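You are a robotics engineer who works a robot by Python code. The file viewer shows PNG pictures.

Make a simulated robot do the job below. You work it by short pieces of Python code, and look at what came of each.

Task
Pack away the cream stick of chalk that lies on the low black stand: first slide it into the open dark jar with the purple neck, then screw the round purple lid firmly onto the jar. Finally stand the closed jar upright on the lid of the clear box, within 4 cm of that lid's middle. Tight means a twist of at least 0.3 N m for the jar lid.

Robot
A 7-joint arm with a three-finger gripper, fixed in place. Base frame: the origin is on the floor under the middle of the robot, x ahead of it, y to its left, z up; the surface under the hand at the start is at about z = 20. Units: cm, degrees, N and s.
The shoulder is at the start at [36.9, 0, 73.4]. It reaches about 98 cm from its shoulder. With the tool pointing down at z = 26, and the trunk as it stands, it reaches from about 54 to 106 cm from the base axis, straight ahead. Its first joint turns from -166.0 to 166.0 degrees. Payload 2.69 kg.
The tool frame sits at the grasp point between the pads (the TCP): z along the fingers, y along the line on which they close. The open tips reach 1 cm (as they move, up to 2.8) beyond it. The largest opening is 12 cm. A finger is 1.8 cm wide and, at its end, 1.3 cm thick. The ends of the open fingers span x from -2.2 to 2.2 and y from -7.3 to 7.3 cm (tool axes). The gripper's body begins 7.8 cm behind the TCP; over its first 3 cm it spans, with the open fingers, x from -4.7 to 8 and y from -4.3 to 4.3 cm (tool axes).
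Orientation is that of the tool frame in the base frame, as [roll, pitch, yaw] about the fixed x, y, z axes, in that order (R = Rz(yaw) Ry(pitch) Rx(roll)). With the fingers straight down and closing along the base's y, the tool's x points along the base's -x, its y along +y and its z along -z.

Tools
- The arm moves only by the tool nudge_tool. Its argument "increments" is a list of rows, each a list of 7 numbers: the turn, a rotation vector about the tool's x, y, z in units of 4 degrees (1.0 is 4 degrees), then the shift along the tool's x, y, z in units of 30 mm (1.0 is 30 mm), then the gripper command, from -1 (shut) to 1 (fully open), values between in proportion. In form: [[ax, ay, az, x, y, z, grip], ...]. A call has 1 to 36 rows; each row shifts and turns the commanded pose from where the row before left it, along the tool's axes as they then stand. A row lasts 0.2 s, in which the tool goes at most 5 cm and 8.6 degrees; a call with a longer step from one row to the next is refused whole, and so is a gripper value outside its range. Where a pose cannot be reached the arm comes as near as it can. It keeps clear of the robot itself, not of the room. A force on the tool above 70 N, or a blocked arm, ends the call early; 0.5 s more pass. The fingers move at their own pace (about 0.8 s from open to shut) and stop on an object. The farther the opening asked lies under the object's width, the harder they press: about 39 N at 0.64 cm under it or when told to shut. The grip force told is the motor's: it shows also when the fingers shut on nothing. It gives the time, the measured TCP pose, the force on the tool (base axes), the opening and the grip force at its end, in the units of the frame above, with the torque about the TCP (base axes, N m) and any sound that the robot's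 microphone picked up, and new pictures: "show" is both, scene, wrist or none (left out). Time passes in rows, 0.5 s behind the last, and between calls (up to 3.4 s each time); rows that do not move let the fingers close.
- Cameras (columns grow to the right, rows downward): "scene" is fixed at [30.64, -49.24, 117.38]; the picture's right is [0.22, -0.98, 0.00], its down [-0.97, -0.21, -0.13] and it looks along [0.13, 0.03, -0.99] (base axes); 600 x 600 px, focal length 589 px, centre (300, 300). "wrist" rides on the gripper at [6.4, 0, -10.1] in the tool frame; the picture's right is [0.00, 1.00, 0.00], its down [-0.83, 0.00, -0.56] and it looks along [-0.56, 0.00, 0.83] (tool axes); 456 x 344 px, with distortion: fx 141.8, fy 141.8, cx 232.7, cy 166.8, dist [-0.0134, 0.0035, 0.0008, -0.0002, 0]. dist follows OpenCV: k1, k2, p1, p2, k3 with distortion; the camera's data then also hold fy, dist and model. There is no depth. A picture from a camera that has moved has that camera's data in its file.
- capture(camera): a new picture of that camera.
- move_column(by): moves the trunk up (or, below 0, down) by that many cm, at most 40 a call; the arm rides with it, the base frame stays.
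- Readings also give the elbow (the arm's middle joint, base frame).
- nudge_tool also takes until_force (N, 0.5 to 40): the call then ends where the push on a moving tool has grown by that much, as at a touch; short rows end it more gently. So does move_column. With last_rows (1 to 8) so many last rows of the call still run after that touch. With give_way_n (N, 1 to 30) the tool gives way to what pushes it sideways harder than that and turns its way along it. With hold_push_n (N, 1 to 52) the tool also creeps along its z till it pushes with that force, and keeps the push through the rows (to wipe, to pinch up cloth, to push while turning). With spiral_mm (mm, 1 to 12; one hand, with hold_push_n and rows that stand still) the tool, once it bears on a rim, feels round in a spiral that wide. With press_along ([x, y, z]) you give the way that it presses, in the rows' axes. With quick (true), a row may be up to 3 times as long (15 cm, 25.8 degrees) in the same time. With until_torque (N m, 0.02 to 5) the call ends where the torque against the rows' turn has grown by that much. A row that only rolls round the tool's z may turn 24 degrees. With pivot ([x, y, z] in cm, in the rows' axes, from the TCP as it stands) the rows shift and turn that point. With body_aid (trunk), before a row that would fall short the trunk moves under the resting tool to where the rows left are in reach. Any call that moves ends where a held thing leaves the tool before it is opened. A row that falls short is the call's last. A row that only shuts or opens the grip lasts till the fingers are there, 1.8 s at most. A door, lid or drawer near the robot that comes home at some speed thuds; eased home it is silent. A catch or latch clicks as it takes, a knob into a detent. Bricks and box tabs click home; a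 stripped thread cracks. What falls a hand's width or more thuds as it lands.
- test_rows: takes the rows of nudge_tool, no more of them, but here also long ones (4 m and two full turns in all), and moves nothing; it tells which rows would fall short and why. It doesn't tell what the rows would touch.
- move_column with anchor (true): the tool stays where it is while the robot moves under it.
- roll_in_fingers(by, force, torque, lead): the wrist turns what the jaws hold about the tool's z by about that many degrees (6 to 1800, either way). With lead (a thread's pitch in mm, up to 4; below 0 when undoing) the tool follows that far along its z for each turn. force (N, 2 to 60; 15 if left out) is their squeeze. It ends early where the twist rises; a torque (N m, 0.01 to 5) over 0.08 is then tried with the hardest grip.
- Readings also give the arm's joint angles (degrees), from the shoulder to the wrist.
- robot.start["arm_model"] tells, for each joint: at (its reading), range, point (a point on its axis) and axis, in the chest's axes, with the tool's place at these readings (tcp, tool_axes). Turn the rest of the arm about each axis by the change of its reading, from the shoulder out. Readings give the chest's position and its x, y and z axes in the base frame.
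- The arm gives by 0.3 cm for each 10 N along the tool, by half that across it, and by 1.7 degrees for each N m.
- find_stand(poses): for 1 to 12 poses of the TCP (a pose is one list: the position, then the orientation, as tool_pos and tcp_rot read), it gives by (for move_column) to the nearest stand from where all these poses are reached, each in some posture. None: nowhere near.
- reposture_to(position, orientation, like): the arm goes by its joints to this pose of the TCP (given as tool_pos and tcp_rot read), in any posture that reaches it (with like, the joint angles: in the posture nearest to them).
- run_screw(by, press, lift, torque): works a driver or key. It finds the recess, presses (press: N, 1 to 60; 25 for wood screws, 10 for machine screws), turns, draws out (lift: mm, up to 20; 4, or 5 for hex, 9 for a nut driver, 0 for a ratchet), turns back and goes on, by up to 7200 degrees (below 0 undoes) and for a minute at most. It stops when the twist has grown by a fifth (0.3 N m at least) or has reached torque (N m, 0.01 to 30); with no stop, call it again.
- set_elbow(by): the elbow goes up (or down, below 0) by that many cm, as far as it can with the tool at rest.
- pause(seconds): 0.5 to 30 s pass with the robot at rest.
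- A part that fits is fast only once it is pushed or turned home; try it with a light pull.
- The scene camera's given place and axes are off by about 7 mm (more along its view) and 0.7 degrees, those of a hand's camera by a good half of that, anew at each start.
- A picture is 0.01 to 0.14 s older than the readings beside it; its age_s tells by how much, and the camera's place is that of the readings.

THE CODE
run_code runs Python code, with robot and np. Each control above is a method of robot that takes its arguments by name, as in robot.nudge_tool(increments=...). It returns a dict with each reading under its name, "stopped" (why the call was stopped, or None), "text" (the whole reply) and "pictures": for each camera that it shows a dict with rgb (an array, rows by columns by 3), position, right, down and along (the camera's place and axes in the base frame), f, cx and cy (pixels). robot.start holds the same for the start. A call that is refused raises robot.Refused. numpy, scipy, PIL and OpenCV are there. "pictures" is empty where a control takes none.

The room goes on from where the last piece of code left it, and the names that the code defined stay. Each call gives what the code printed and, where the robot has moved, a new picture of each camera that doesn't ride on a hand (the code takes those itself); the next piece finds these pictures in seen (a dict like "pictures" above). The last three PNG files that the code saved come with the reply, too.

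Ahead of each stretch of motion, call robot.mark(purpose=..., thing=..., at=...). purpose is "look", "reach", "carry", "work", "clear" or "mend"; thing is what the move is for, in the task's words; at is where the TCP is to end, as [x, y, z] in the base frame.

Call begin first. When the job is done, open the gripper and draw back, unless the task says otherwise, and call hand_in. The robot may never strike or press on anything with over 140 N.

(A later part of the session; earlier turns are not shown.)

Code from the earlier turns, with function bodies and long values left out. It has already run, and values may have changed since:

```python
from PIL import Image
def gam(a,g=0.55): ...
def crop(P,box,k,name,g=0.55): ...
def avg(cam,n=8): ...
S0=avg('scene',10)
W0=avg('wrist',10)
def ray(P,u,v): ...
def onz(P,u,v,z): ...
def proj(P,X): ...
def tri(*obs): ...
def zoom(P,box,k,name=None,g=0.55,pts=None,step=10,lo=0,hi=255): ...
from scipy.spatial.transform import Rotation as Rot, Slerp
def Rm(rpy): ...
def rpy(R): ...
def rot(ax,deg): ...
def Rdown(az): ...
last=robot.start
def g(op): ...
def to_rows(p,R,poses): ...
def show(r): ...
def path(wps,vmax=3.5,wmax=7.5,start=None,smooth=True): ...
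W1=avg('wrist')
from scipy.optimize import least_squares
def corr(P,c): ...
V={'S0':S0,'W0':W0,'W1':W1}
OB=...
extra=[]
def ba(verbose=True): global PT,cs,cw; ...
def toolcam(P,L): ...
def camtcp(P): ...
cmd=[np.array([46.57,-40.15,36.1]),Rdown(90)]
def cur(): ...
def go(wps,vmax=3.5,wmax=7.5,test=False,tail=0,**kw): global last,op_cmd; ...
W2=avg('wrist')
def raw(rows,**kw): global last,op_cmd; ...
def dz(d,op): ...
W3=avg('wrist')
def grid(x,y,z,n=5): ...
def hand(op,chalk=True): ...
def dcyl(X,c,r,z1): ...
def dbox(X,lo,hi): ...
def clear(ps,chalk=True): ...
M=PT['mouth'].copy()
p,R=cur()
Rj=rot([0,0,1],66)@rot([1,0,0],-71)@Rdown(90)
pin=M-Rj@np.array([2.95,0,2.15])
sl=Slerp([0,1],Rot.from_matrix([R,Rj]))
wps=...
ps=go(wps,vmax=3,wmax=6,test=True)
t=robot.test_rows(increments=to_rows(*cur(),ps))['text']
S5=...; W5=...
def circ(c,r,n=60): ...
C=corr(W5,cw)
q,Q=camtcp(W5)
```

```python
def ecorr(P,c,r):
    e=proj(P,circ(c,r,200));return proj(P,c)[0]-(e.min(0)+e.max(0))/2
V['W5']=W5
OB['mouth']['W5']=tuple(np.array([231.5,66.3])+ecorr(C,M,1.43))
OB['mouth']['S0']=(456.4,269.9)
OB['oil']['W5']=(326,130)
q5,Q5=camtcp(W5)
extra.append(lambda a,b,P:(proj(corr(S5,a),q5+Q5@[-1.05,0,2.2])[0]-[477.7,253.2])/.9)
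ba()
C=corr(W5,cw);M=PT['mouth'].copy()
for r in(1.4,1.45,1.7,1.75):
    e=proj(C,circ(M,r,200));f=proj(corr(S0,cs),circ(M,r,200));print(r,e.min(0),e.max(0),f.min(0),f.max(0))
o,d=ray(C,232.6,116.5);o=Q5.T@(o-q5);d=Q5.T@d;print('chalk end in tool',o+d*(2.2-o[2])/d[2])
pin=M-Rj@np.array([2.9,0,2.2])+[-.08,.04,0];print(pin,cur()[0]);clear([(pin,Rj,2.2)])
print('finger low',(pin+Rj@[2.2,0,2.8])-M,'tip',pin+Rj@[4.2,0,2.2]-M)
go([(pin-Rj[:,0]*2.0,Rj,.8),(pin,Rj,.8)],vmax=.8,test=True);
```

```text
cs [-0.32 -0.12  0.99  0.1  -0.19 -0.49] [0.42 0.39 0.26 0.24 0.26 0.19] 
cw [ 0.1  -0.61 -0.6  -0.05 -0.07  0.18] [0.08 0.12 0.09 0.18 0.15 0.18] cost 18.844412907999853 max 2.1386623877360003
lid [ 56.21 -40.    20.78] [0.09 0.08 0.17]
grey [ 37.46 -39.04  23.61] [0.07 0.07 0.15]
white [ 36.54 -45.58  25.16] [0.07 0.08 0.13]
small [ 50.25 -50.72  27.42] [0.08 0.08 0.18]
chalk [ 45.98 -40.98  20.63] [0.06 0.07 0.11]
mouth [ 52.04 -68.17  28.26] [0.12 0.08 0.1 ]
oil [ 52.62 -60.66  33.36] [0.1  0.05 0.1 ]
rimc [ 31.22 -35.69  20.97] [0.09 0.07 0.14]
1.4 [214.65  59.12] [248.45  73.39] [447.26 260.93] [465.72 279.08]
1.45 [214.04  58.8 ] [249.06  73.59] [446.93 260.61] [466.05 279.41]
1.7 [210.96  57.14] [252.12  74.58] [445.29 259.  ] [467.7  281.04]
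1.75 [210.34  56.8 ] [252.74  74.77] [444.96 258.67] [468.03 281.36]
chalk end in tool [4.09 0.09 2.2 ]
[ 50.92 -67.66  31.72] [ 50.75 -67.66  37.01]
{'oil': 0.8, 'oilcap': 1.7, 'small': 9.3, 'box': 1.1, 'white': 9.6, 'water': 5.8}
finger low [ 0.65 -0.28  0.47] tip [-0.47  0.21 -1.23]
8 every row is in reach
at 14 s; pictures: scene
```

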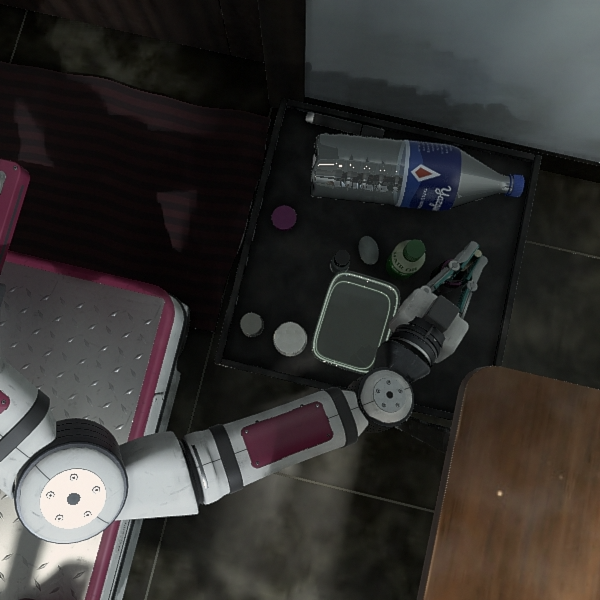

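```python
cmd[0]=np.array([50.72,-67.57,36.85])
pin=pin-0.05*Rj[:,1]
go([(pin+[.3,-.13,2.0],Rj,.8),(pin,Rj,.8)],vmax=.5,until_force=3)
W6=avg('wrist');L6=last;S6=avg('scene');q,Q=camtcp(W6);print(q,rpy(Q))
zoom(W6,(170,20,310,180),7,'a.png',pts=proj(corr(W6,cw),circ(M,1.72)))
zoom(S6,(380,220,500,330),8,'b.png')
```

```text
time_s: 16.7
tool_pos: [50.85, -67.79, 31.87]
tcp_rot: [178.7, 71.2, 154.6]
wrist_force: [0.1, 0.4, -0.2]
wrist_torque: [0.02, -0.02, -0.02]
opening: 1.06
gripper_force: 20.6
joint angles: [127.2, 114.2, 71.6, 59.8, -7.1, 34.1, -110.5]
elbow: [18.32, -30.03, 56.19]
joints allow a turn about the tool's z of: [320.0, -70.0]
trunk travel left (down, up): [-3.0, 55.6]
chest position: [36.94, -0.03, 73.43]
chest axes: [[1.0, 0.0, -0.0008], [0.0, 1.0, 0.001], [0.0008, -0.001, 1.0]]
meas-cmd [-0.05 -0.08  0.15] [ 0.3  -0.36 -0.17]
[ 50.81 -67.79  31.99] [179.41  71.25 155.35]
at 17 s; pictures: scene, a.png, b.png
```

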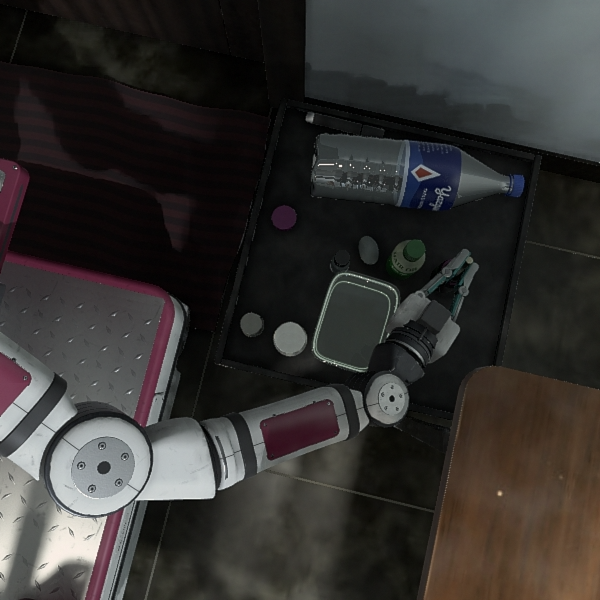

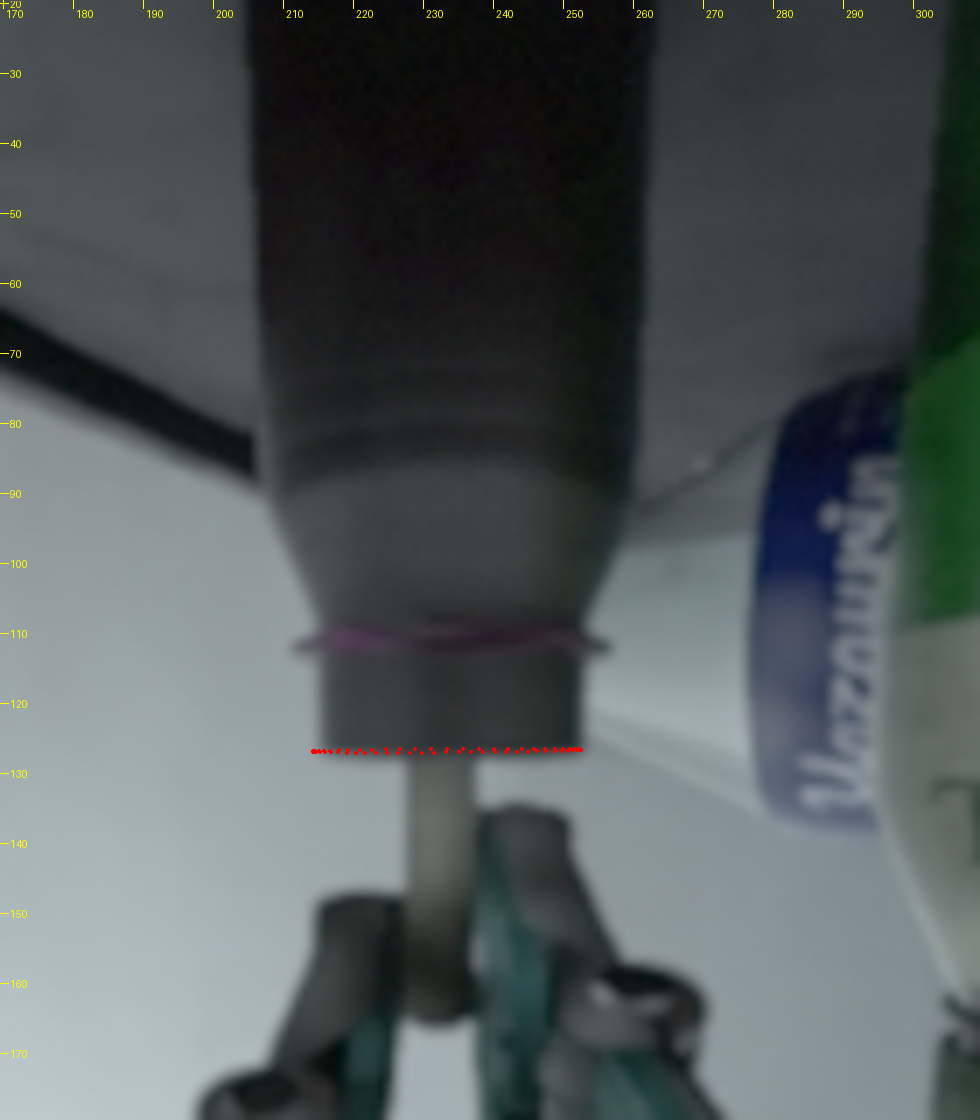

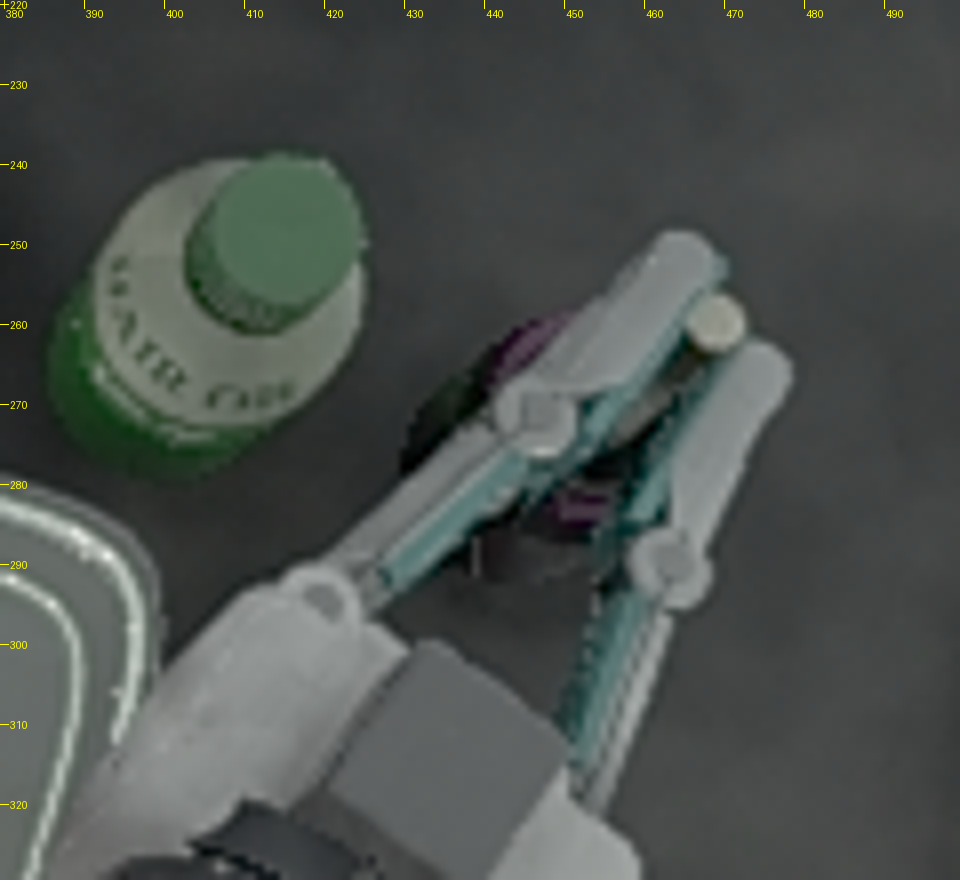

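```python
d=Rj.T@np.array([0,0,-.42])+[0,.1,0]
raw([[0,0,0,*map(float,d/6),g(.8)]]*2+[dz(0,.8),dz(0,1.5),dz(0,2.3),dz(0,2.3)])
W7=avg('wrist');L7=last;S7=avg('scene')
zoom(W7,(170,20,310,180),7,'a.png')
zoom(S7,(380,220,500,330),8,'b.png')
```

```text
time_s: 18.2
tool_pos: [51.03, -67.68, 31.45]
tcp_rot: [178.5, 71.1, 154.4]
wrist_force: [0.0, -0.4, -0.7]
mean force: [0.21, -0.22, -0.2]
wrist_torque: [-0.03, 0.04, 0.04]
opening: 2.33
gripper_force: 0.1
joint angles: [126.3, 113.1, 68.9, 59.3, -1.8, 34.0, -113.7]
elbow: [18.9, -30.81, 56.81]
joints allow a turn about the tool's z of: [320.0, -70.0]
trunk travel left (down, up): [-3.0, 55.6]
chest position: [36.94, -0.03, 73.4]
chest axes: [[1.0, 0.0, -0.0008], [0.0, 1.0, 0.001], [0.0008, -0.001, 1.0]]
at 18 s; pictures: scene, a.png, b.png
```

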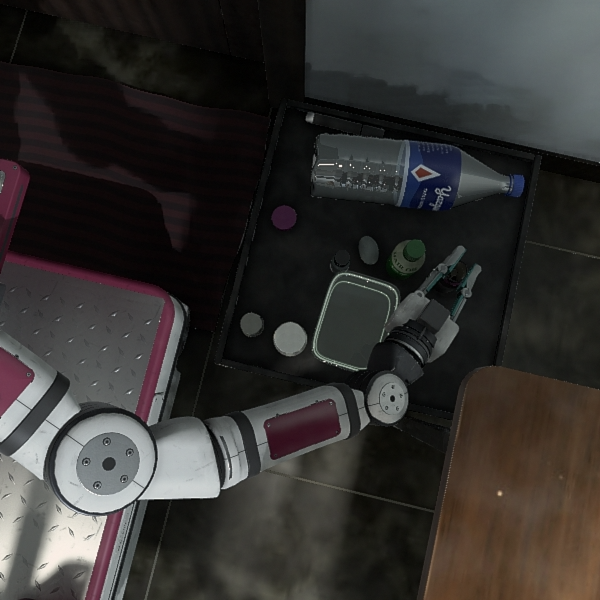

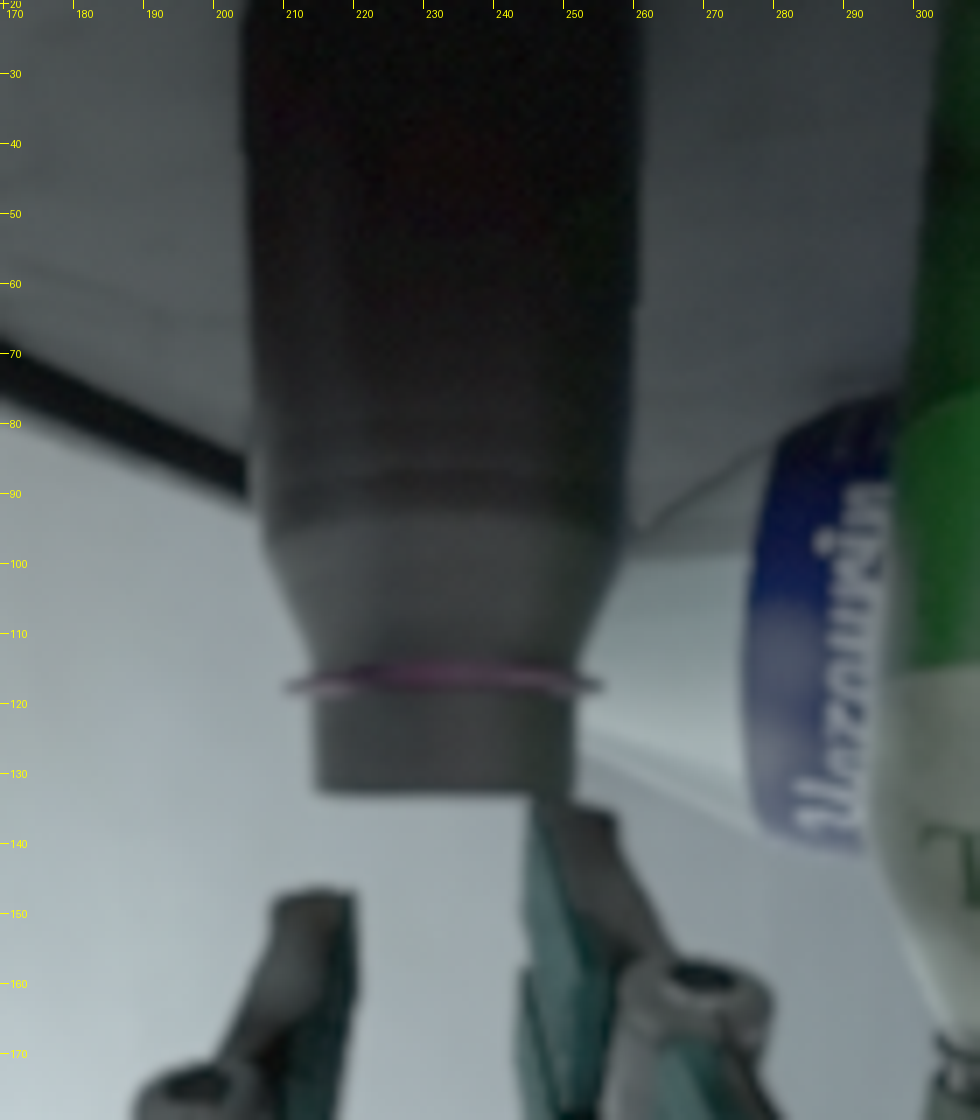

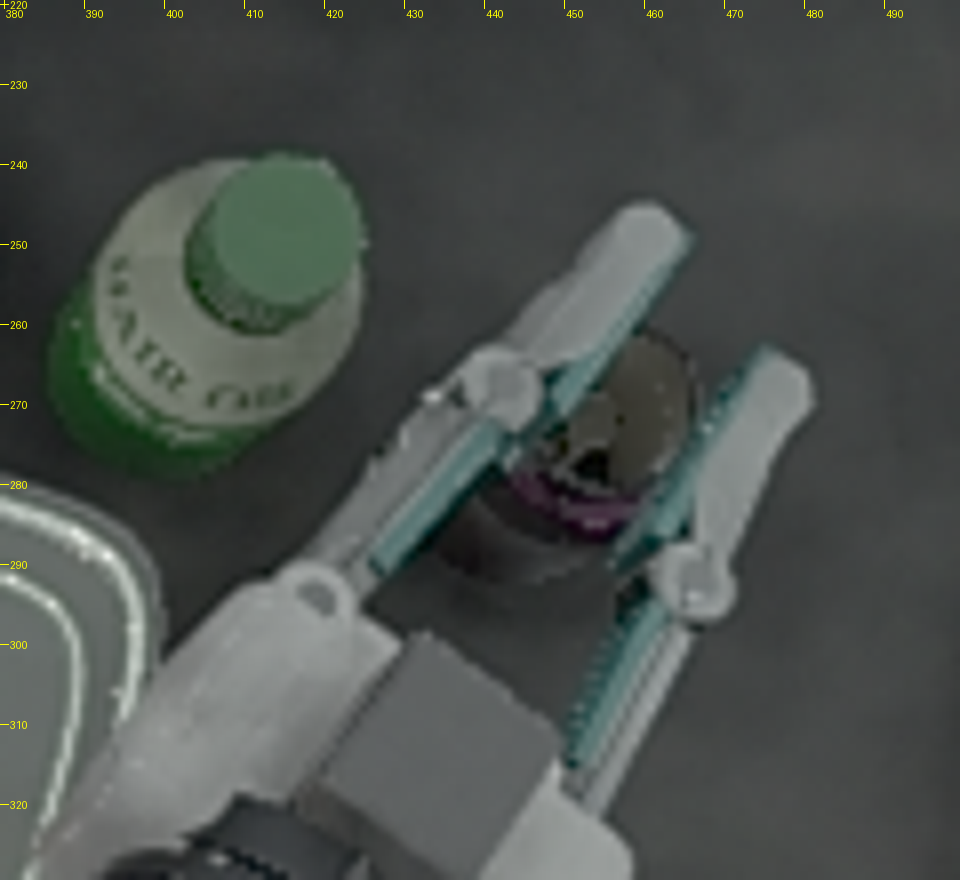

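```python
Cs=corr(S7,cs)
print('water',onz(Cs,311,196,24.6),onz(Cs,315,135,24.6),onz(Cs,450,209,24.6),onz(Cs,458,146,24.6))
from scipy.ndimage import map_coordinates
def edgepts(P,c,r,f,n=48,w=.5,sel=None):
    F=f(P['rgb'].astype(float));out=[]
    for t in np.linspace(0,2*np.pi,n,endpoint=False):
        if sel and not sel(t):continue
        rr=np.linspace(r-w,r+w,61);uv=proj(P,np.array(c)+rr[:,None]*[np.cos(t),np.sin(t),0])
        v=map_coordinates(F,[uv[:,1],uv[:,0]],order=3);gd=np.gradient(v);out.append(uv[np.argmin(gd)])
    return np.array(out)
def fitc(P,uv,z,r0=None):
    X=np.array([onz(P,*a,z) for a in uv])[:,:2]
    s=least_squares(lambda x:np.linalg.norm(X-x[:2],axis=1)-(r0 or x[2]),[*X.mean(0),2],loss='soft_l1',f_scale=.03);return s.x,np.abs(s.fun).mean()
for nm,P,c in(('S7',S7,cs),('W0',W0,cw),('W1',W1,cw),('W2',W2,cw),('W3',W3,cw)):
    C=corr(P,c);uv=edgepts(C,PT['lid'],2.05,lambda a:a[...,0]+a[...,2])
    print(nm,[fitc(C,uv,z)[0] for z in(20.8,21.2)])
C=corr(W3,cw);x=fitc(C,uv,21.1)[0]
zoom(W3,(295,120,365,185),14,'a.png',pts=np.vstack([proj(C,circ([*x[:2],21.1],x[2])),proj(C,circ([*x[:2],20.05],x[2]))]))
p,R=cur();Rl=Rdown(260);sl=Slerp([0,1],Rot.from_matrix([R,Rl]))
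wps=[(p+[-.6,0,5],R,2.3),(p+[-2,1.5,9],sl(.12).as_matrix(),2.6),([51,-54,41],sl(.6).as_matrix(),4.5),([56,-41,35],sl(.95).as_matrix(),5.6),([56.2,-40,26.5],Rl,5.6)]
ps=go(wps,vmax=3.2,wmax=7.5,test=True);clear(ps[2:],False)
```

```text
water [ 59.54 -43.85  24.6 ] [ 69.72 -42.19  24.6 ] [ 62.44 -66.05  24.6 ] [ 73.11 -65.29  24.6 ]
S7 [array([ 56.19, -40.  ,   2.07]), array([ 56.08, -40.04,   2.06])]
W0 [array([ 56.33, -39.99,   2.12]), array([ 56.14, -39.97,   2.09])]
W1 [array([ 56.14, -40.02,   2.1 ]), array([ 55.99, -39.91,   2.06])]
W2 [array([ 56.28, -40.21,   2.1 ]), array([ 56.02, -40.01,   2.04])]
W3 [array([ 56.18, -40.08,   2.1 ]), array([ 55.87, -39.84,   2.03])]
21 every row is in reach
{'oil': 5.1, 'oilcap': 2.9, 'small': 6.6, 'box': 8.0, 'white': 12.0, 'water': 0.7}
at 18 s; pictures: scene, a.png
```

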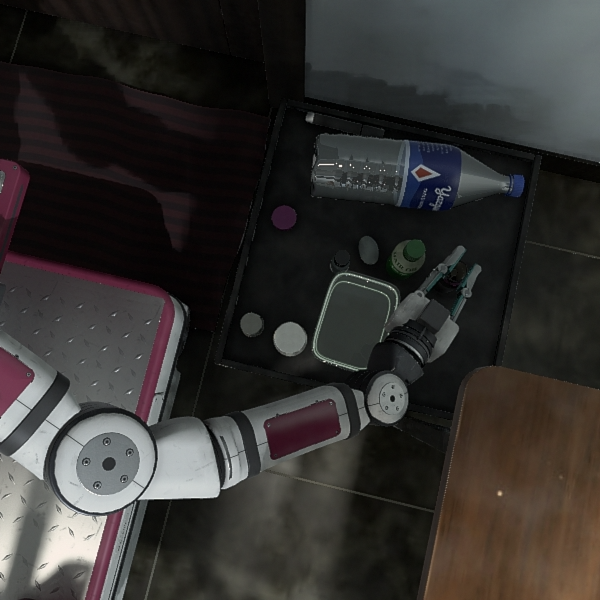

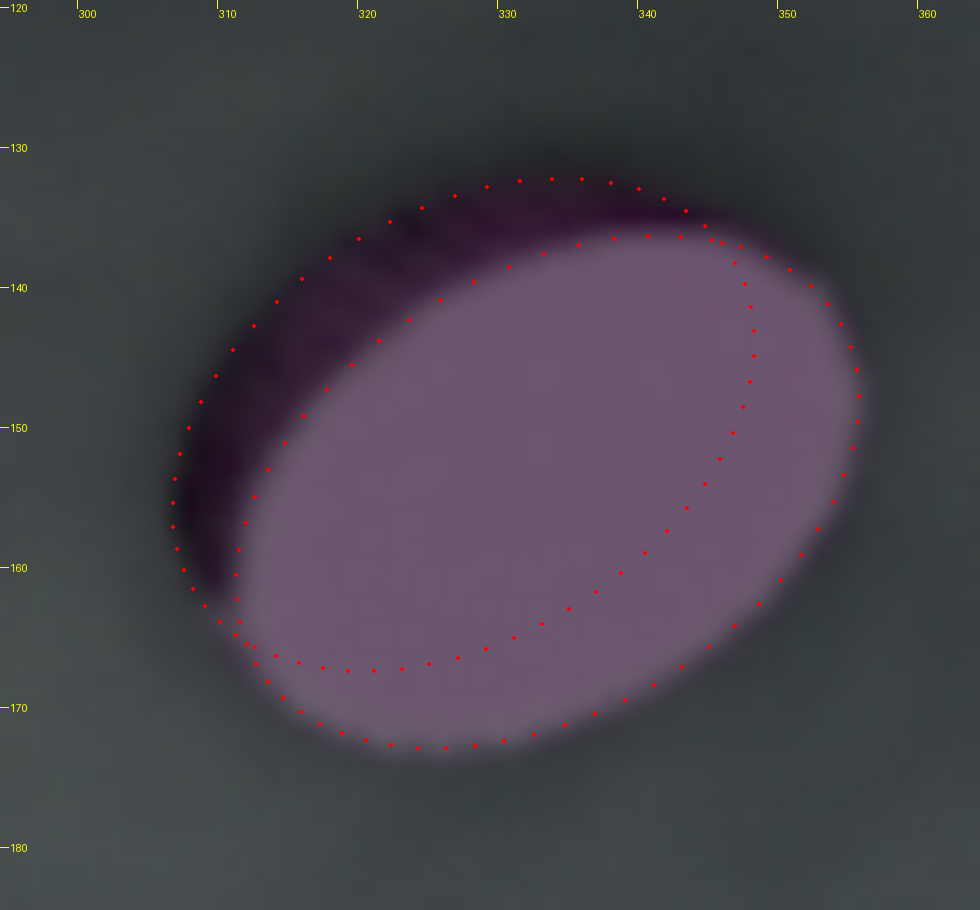

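```python
Rl=Rdown(265);sl=Slerp([0,1],Rot.from_matrix([R,Rl]))
wps=[(p+[-.6,0,5],R,2.3),(p+[-2,1.5,9],sl(.12).as_matrix(),2.6),([50.5,-54,41],sl(.6).as_matrix(),4.5),([55.6,-40.3,35.5],sl(.96).as_matrix(),5.6),([56.08,-39.97,26],Rl,5.6)]
ps=go(wps,vmax=3.2,wmax=7,test=True);clear(ps[2:],False)
if robot.test_rows(increments=to_rows(*cur(),ps))['text'].startswith('every row'):
    robot.mark(purpose='reach',thing='round purple lid',at=[56.08,-39.97,23.0])
    go(wps,vmax=3.2,wmax=7)
    W8=avg('wrist');L8=last;S8=avg('scene');q,Q=camtcp(W8);print(q,rpy(Q))
    zoom(W8,(0,0,456,344),3,'a.png',step=20)
    zoom(S8,(425,250,475,297),16,'c.png',g=.45,step=5,pts=proj(corr(S0,cs),circ(M,1.72)))
```

```text
23 every row is in reach
{'oil': 5.0, 'oilcap': 2.8, 'small': 6.3, 'box': 7.5, 'white': 11.8, 'water': 1.2}
time_s: 23.2
tool_pos: [55.81, -40.12, 25.8]
tcp_rot: [179.8, 0.0, -94.9]
wrist_force: [0.6, 0.0, 0.3]
wrist_torque: [0.01, -0.03, 0.0]
opening: 5.64
gripper_force: 0.0
joint angles: [70.7, 69.3, 7.1, 107.0, -60.5, 7.8, -92.9]
elbow: [49.87, -35.65, 83.59]
joints allow a turn about the tool's z of: [360.0, -90.0]
trunk travel left (down, up): [-3.0, 55.6]
chest position: [36.97, -0.01, 73.39]
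chest axes: [[1.0, 0.0, -0.0012], [0.0, 1.0, 0.0009], [0.0012, -0.0009, 1.0]]
meas-cmd [-0.27 -0.15 -0.2 ] [0.02 0.2  0.1 ]
[ 55.89 -40.08  25.84] [179.72  -0.03 -94.77]
at 23 s; pictures: scene, a.png, c.png
```

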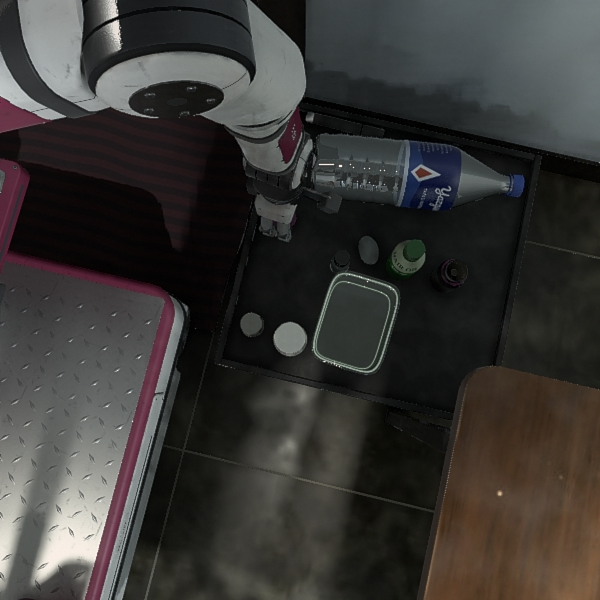

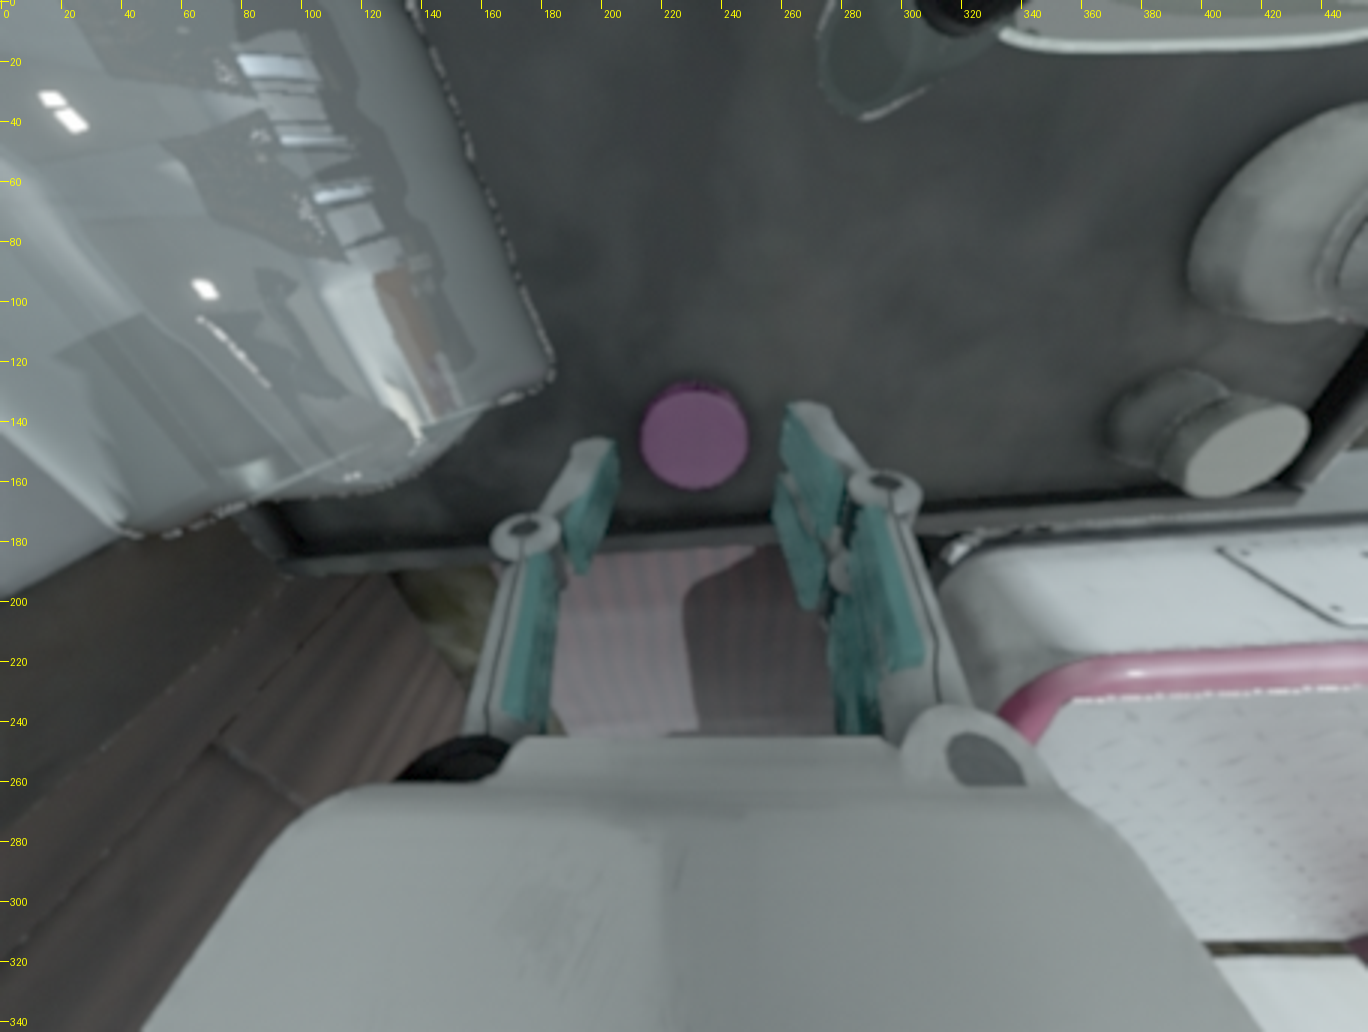

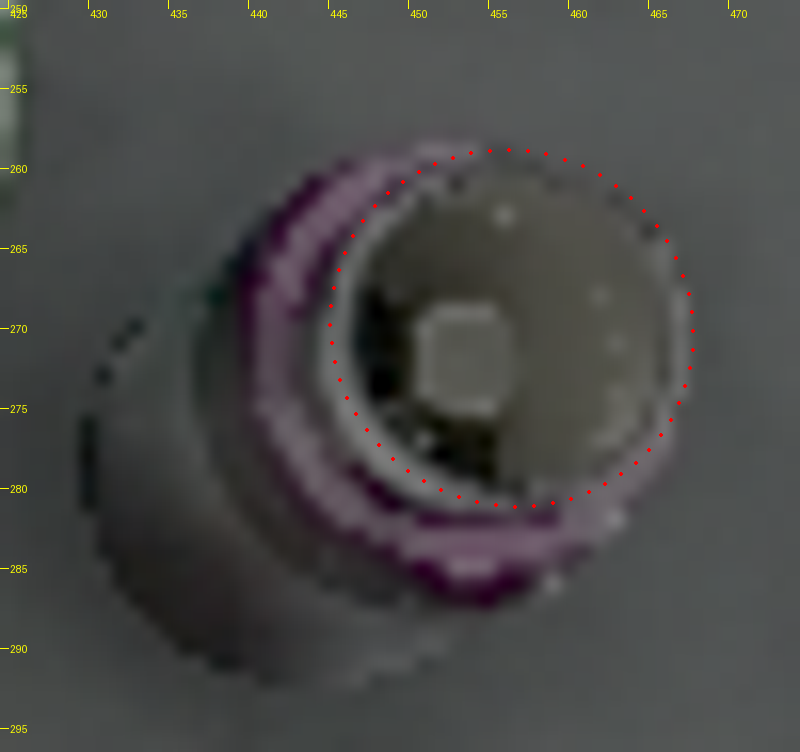

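```python
def lidc(P,c,z=21.1):
    C=corr(P,c);uv=edgepts(C,[56.05,-40,z],2.05,lambda a:a[...,0]+a[...,2]);x=fitc(C,uv,z)[0];return x,proj(C,[x[0],x[1],z])[0]
V['W8']=W8
for k in('W0','W1','W2','W3','W8'): OB['lid'][k]=tuple(lidc(V[k],cw)[1])
OB['lid']['S0']=tuple(lidc(S7,cs)[1])
extra.append(lambda a,b,P:[(P['lid'][2]-21.1)/.15])
ba()
q,Q=camtcp(W8)
for z in(20.9,21.1,21.3):
    x=lidc(W8,cw,z)[0];print(z,x,Q.T@(np.array([x[0],x[1],z])-q))
C=corr(W8,cw);x=lidc(W8,cw)[0]
zoom(W8,(180,115,290,205),10,'a.png',pts=np.vstack([proj(C,circ([*x[:2],21.1],x[2])),proj(C,circ([*x[:2],20.05],x[2])),proj(C,[q+Q@np.array(t) for t in([2.2,2.82,2.75],[.4,2.82,2.75],[-.4,2.82,2.75],[.9,-2.82,2.75],[-.9,-2.82,2.75],[-2.2,2.82,2.75])])]))
```

```text
cs [-0.34 -0.18  0.94  0.04 -0.18 -0.5 ] [0.42 0.38 0.24 0.23 0.25 0.19] 
cw [ 0.05 -0.54 -0.64  0.07 -0.03  0.21] [0.07 0.07 0.08 0.13 0.14 0.17] cost 20.09487475926929 max 2.1380352025929317
lid [ 56.04 -40.02  21.07] [0.04 0.04 0.1 ]
grey [ 37.42 -39.05  23.65] [0.07 0.06 0.13]
white [ 36.5 -45.6  25.2] [0.06 0.07 0.11]
small [ 50.21 -50.74  27.45] [0.07 0.08 0.17]
chalk [ 45.94 -40.99  20.65] [0.05 0.06 0.1 ]
mouth [ 52.   -68.19  28.27] [0.11 0.08 0.08]
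oil [ 52.58 -60.67  33.4 ] [0.09 0.04 0.06]
rimc [ 31.17 -35.69  21.  ] [0.08 0.07 0.12]
20.9 [ 56.03 -39.94   2.09] [-0.16 -0.15  4.94]
21.1 [ 56.02 -40.04   2.06] [-0.06 -0.15  4.74]
21.3 [ 56.01 -40.13   2.03] [ 0.04 -0.15  4.54]
at 23 s; pictures: a.png
```

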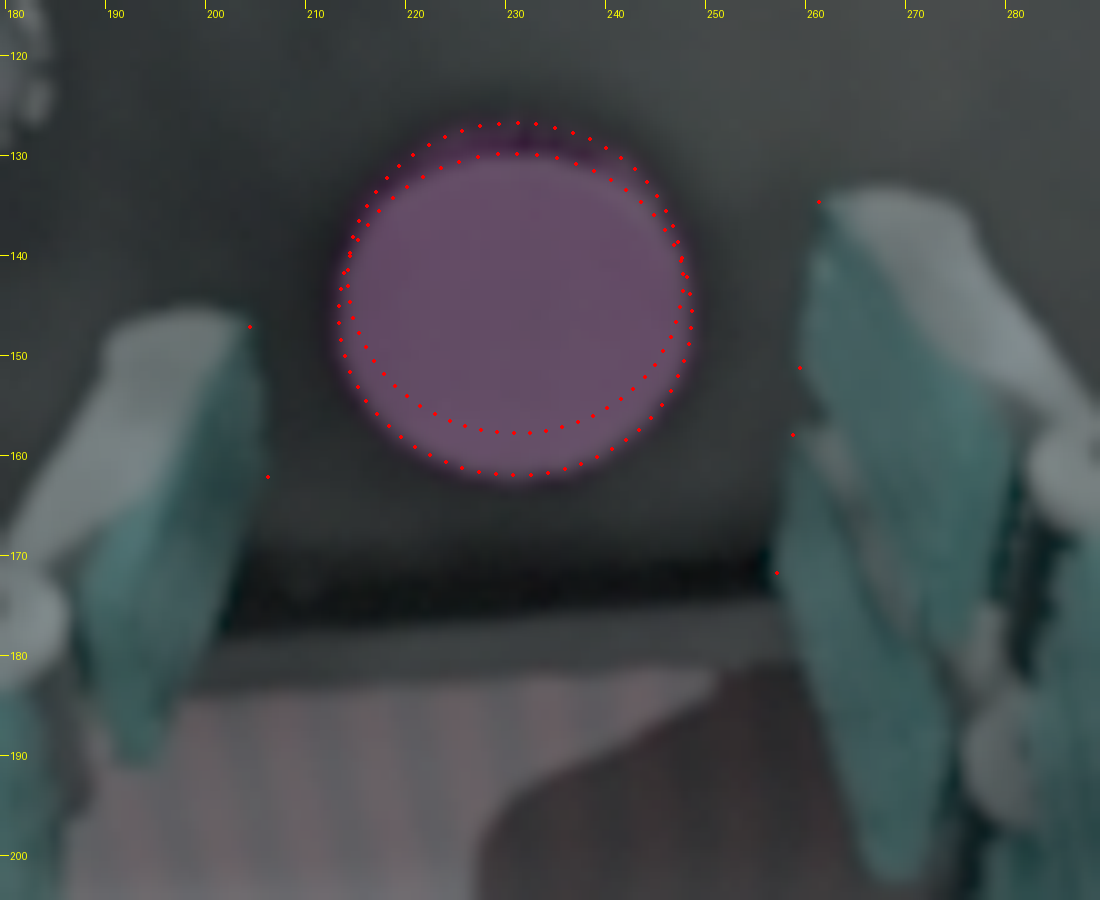

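```python
raw([[0,0,0,-.05/12,-.15/12,.5/3,g(5.6)]]*4+[dz(.4,5.6),dz(.25,5.6),dz(.15,5.6),dz(.08,5.6)],until_force=3)
W9=avg('wrist');q,Q=camtcp(W9);print(q,rpy(Q))
x=lidc(W9,cw,21.07)[0];off=Q.T@(np.array([x[0],x[1],21.07])-q);print(x,off)
if last['tool_pos'][2]<23.2 and np.abs(off[:2]).max()<.2:
    raw([dz(0,4.6),dz(0,3.2),dz(0,3.2)])
    W10=avg('wrist');q,Q=camtcp(W10);print(q,rpy(Q))
    x=lidc(W10,cw,21.07)[0];off=Q.T@(np.array([x[0],x[1],21.07])-q);print(x,off)
    zoom(W10,(180,115,290,205),10,'a.png')
else: zoom(W9,(180,115,290,205),10,'a.png')
```

```text
time_s: 25.1
tool_pos: [56.19, -39.97, 22.98]
tcp_rot: [179.8, -0.1, -94.9]
wrist_force: [0.6, 0.6, 0.1]
wrist_torque: [-0.03, -0.01, -0.04]
opening: 5.64
gripper_force: 0.2
joint angles: [68.6, 73.1, 5.1, 104.0, -60.6, 5.7, -91.6]
elbow: [51.12, -35.87, 81.21]
joints allow a turn about the tool's z of: [360.0, -90.0]
trunk travel left (down, up): [-3.0, 55.6]
chest position: [36.97, -0.01, 73.38]
chest axes: [[1.0, 0.0, -0.0012], [0.0, 1.0, 0.0009], [0.0012, -0.0009, 1.0]]
[ 56.27 -40.    23.04] [179.86  -0.08 -94.8 ]
[ 56.08 -40.1    2.06] [0.1  0.17 1.97]
time_s: 26.5
tool_pos: [56.17, -39.89, 22.98]
tcp_rot: [179.8, -0.5, -95.0]
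wrist_force: [0.3, 0.7, 0.0]
mean force: [0.09, 0.01, 0.11]
wrist_torque: [0.0, 0.0, -0.01]
opening: 4.05
gripper_force: 38.3
joint angles: [67.8, 73.0, 4.3, 104.2, -60.6, 5.1, -91.1]
elbow: [51.88, -35.56, 81.27]
joints allow a turn about the tool's z of: [360.0, -90.0]
trunk travel left (down, up): [-3.0, 55.6]
chest position: [36.97, -0.02, 73.38]
chest axes: [[1.0, -0.0001, -0.0012], [0.0001, 1.0, 0.0009], [0.0012, -0.0009, 1.0]]
[ 56.15 -40.05  23.05] [179.81  -0.42 -94.7 ]
[ 56.09 -40.13   2.04] [0.06 0.04 1.99]
at 26 s; pictures: scene, a.png
```

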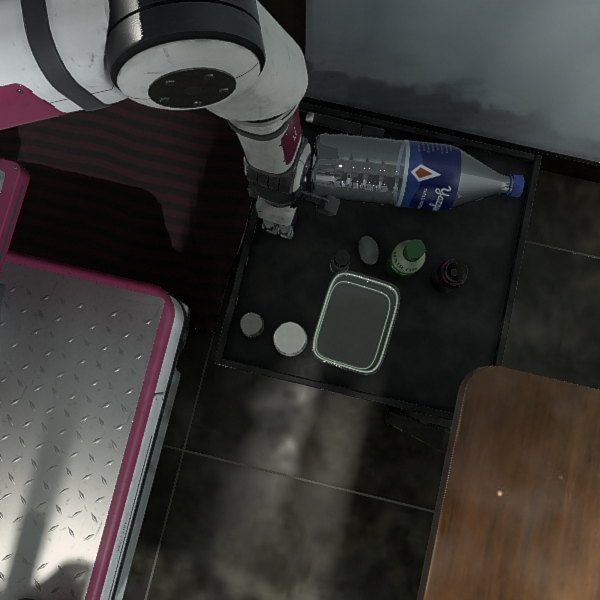

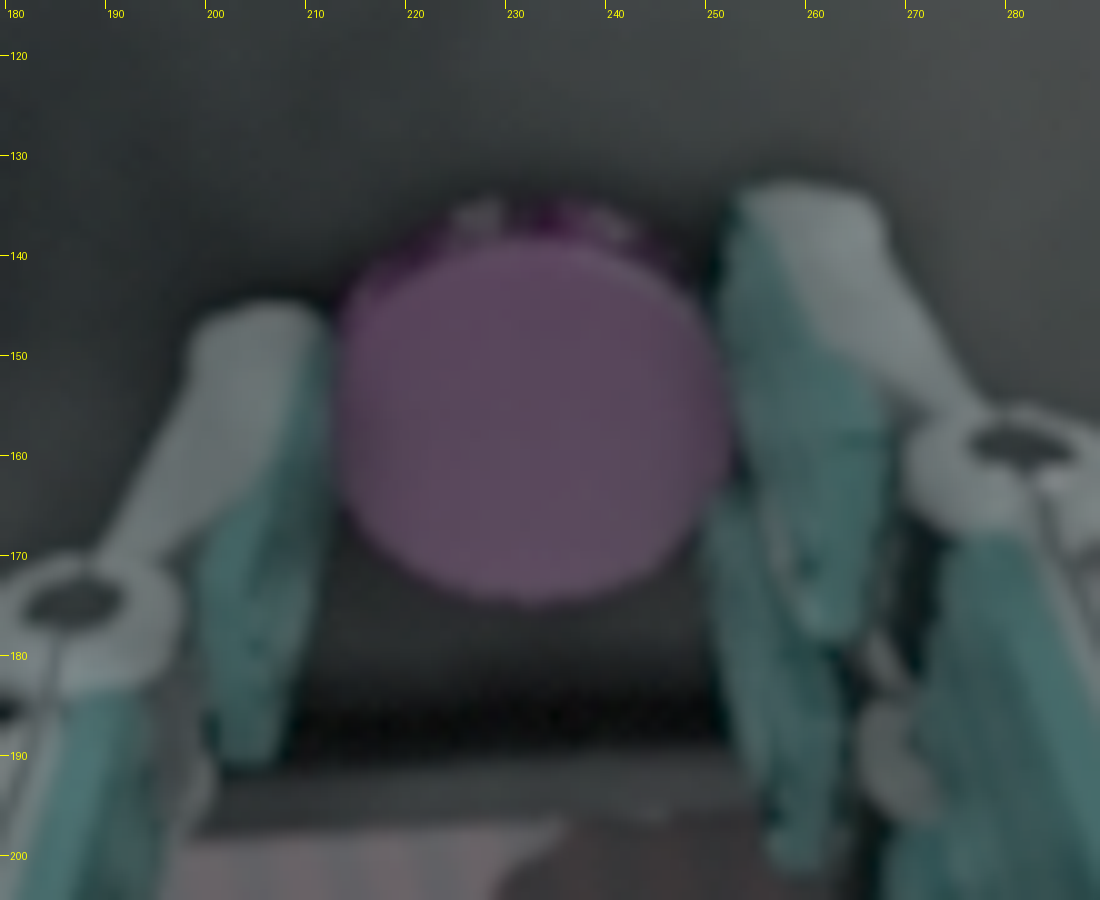

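```python
cmd[:]=[np.array([56.18,-39.99,23.0]),Rm([179.8,-.15,-94.9])]
p,R=cur();Rc=Rdown(265)
wps=[(p+[-.2,0,7],Rc,3.2),([55.5,-44,35],Rc,3.2),([54.3,-54,39.7],Rc,3.2),([52.7,-64,39.7],Rc,3.2),([52.0,-68.15,38.5],Rc,3.2)]
ps=go(wps,test=True);clear(ps[2:],False)
if robot.test_rows(increments=to_rows(*cur(),ps))['text'].startswith('every row'):
    robot.mark(purpose='carry',thing='round purple lid',at=[52.0,-68.15,30.9])
    go(wps)
    W11=avg('wrist');L11=last;S11=avg('scene');q,Q=camtcp(W11);print(q,rpy(Q))
    M=PT['mouth'].copy()
    zoom(W11,(0,0,456,344),3,'a.png',step=20)
    zoom(W11,(195,100,270,185),12,'b.png',step=5,pts=np.vstack([proj(corr(W11,cw),circ(M,1.72,40)),proj(corr(W11,cw),circ(q+Q@[.06,.04,1.99],2.05,40))]))
```

```text
13 every row is in reach
{'oil': 6.0, 'oilcap': 2.9, 'small': 5.4, 'box': 7.6, 'white': 13.7, 'water': 1.8}
time_s: 29.4
tool_pos: [51.84, -68.21, 38.51]
tcp_rot: [-179.8, 0.2, -95.0]
wrist_force: [0.4, -0.8, -0.7]
wrist_torque: [-0.02, 0.0, -0.01]
opening: 4.05
gripper_force: 38.0
joint angles: [91.0, 80.5, 35.8, 48.6, -41.2, 60.6, -145.8]
elbow: [38.51, -39.14, 76.79]
joints allow a turn about the tool's z of: [350.0, -30.0]
trunk travel left (down, up): [-3.0, 55.6]
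chest position: [36.96, -0.04, 73.39]
chest axes: [[1.0, 0.0, -0.0011], [0.0, 1.0, 0.0013], [0.0011, -0.0013, 1.0]]
meas-cmd [-0.16 -0.06  0.01] [ 0.18 -0.22 -0.  ]
[ 51.82 -68.13  38.51] [-179.86    0.27  -94.81]
at 29 s; pictures: scene, a.png, b.png
```

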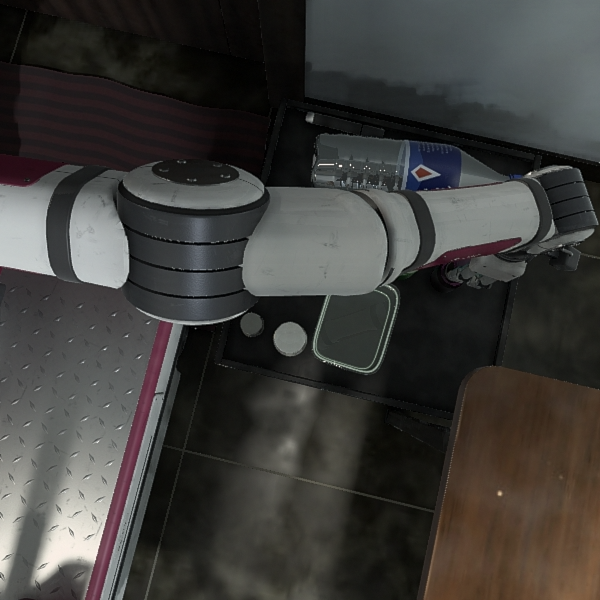

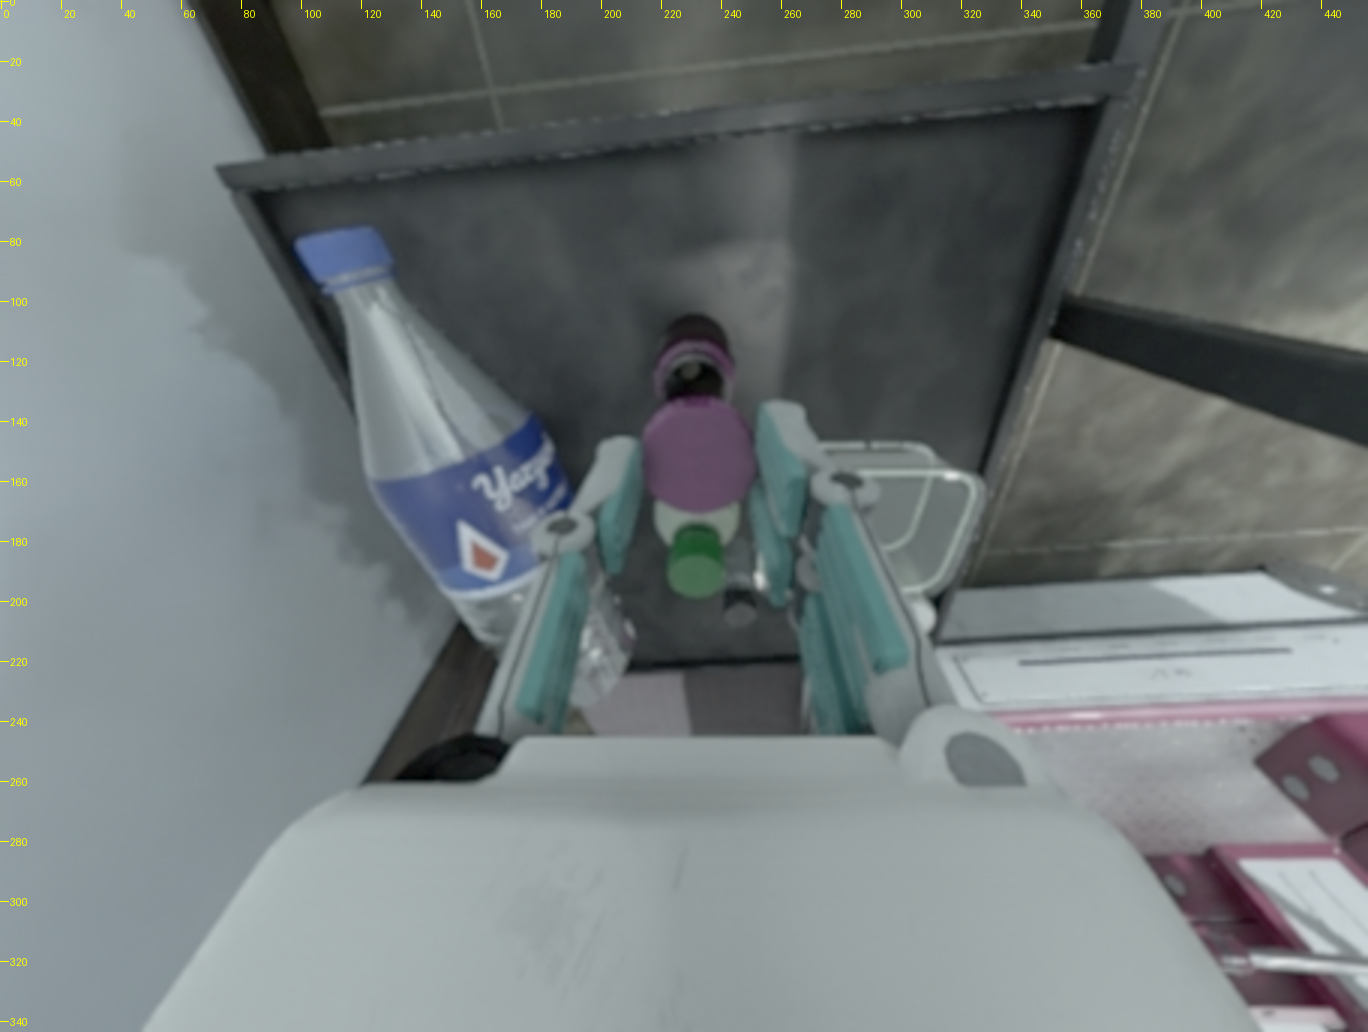

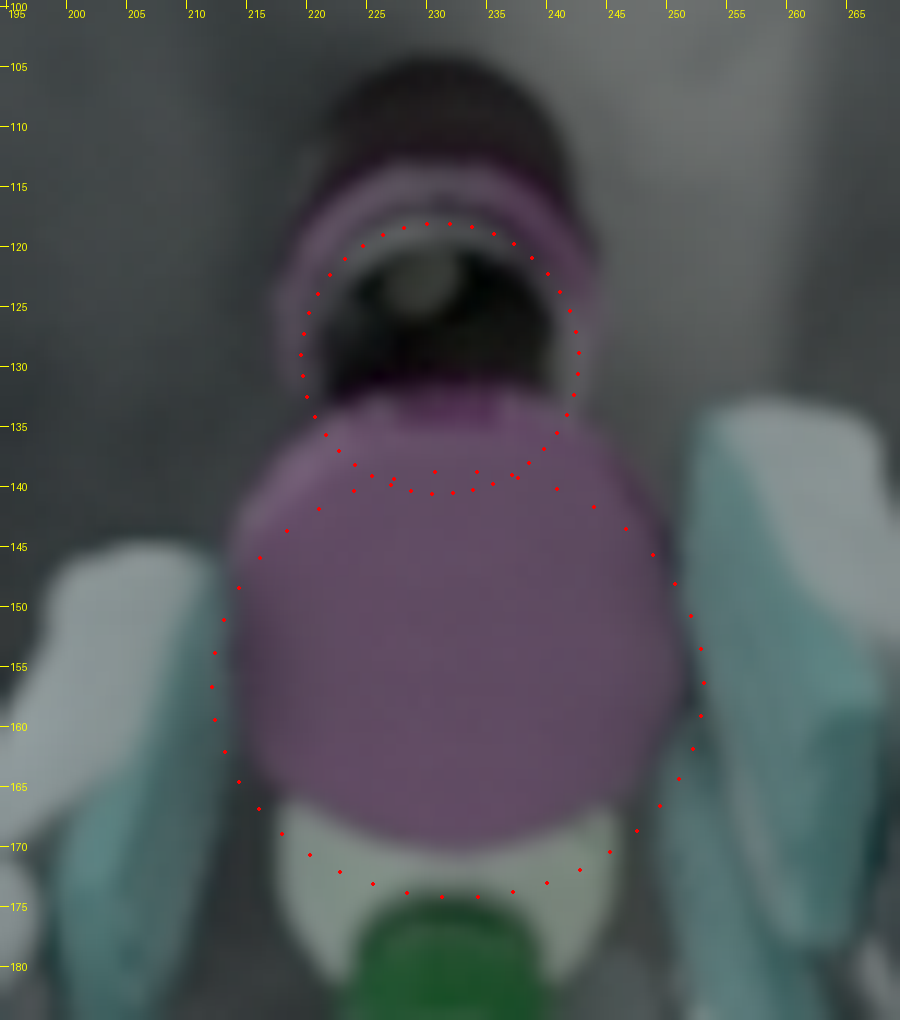

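```python
def lin(P):
    Q=dict(P);Q['rgb']=255*(P['rgb']/255.)**2.2;return Q
a=zoom(W10,(200,120,270,185),10,step=5,g=.8,hi=80);b=zoom(W11,(200,120,270,185),10,step=5,g=.8,hi=80)
def chroma(P):
    r=P['rgb'];c=(r[...,0]+r[...,2])/2-r[...,1];Q=dict(P);Q['rgb']=np.repeat(np.clip(128+c*7,0,255)[...,None],3,2);return Q
c=zoom(W10,(200,120,270,185),10,step=5,g=1,lo=20,hi=50);d=zoom(W11,(200,120,270,185),10,step=5,g=1,lo=25,hi=60)
im=Image.new('RGB',(1400,1300));im.paste(a,(0,0));im.paste(b,(700,0));im.paste(c,(0,650));im.paste(d,(700,650));im.save('a.png')
q,Q=camtcp(W11)
zoom(S11,(425,240,505,305),14,'b.png',g=.5,step=5,pts=np.vstack([proj(corr(S11,cs),circ(q+Q@[.06,.04,z],2.05,40)) for z in(1.99,3.0)]))
np.set_printoptions(linewidth=200)
for P in(W9,W10,W11):
    print(np.round(P['rgb'][127:143,230:235,0].mean(1)),np.round(P['rgb'][166:179,230:235,0].mean(1)),np.round(P['rgb'][166:179,230:235,1].mean(1)))
```

```text
[16. 16. 14. 13. 12. 10.  9.  9. 10. 12. 13. 23. 38. 43. 43. 43.] [44. 44. 44. 44. 46. 46. 46. 42. 29. 16. 11. 10.  9.] [30. 29. 29. 30. 31. 31. 31. 30. 22. 13. 11. 12. 11.]
[16. 15. 14. 13. 11.  9.  8.  8.  9. 11. 13. 20. 33. 39. 40. 39.] [39. 39. 39. 40. 41. 41. 41. 39. 30. 17. 10.  9.  8.] [27. 27. 27. 27. 28. 28. 29. 28. 22. 13. 10. 10. 10.]
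[ 2.  2.  2.  3.  6. 16. 27. 32. 38. 46. 46. 45. 44. 43. 44. 44.] [44. 45. 45. 44. 47. 60. 66. 52. 28. 10.  6. 10. 10.] [28. 28. 29. 30. 39. 61. 74. 64. 41. 23. 21. 29. 32.]
at 29 s; pictures: a.png, b.png
```

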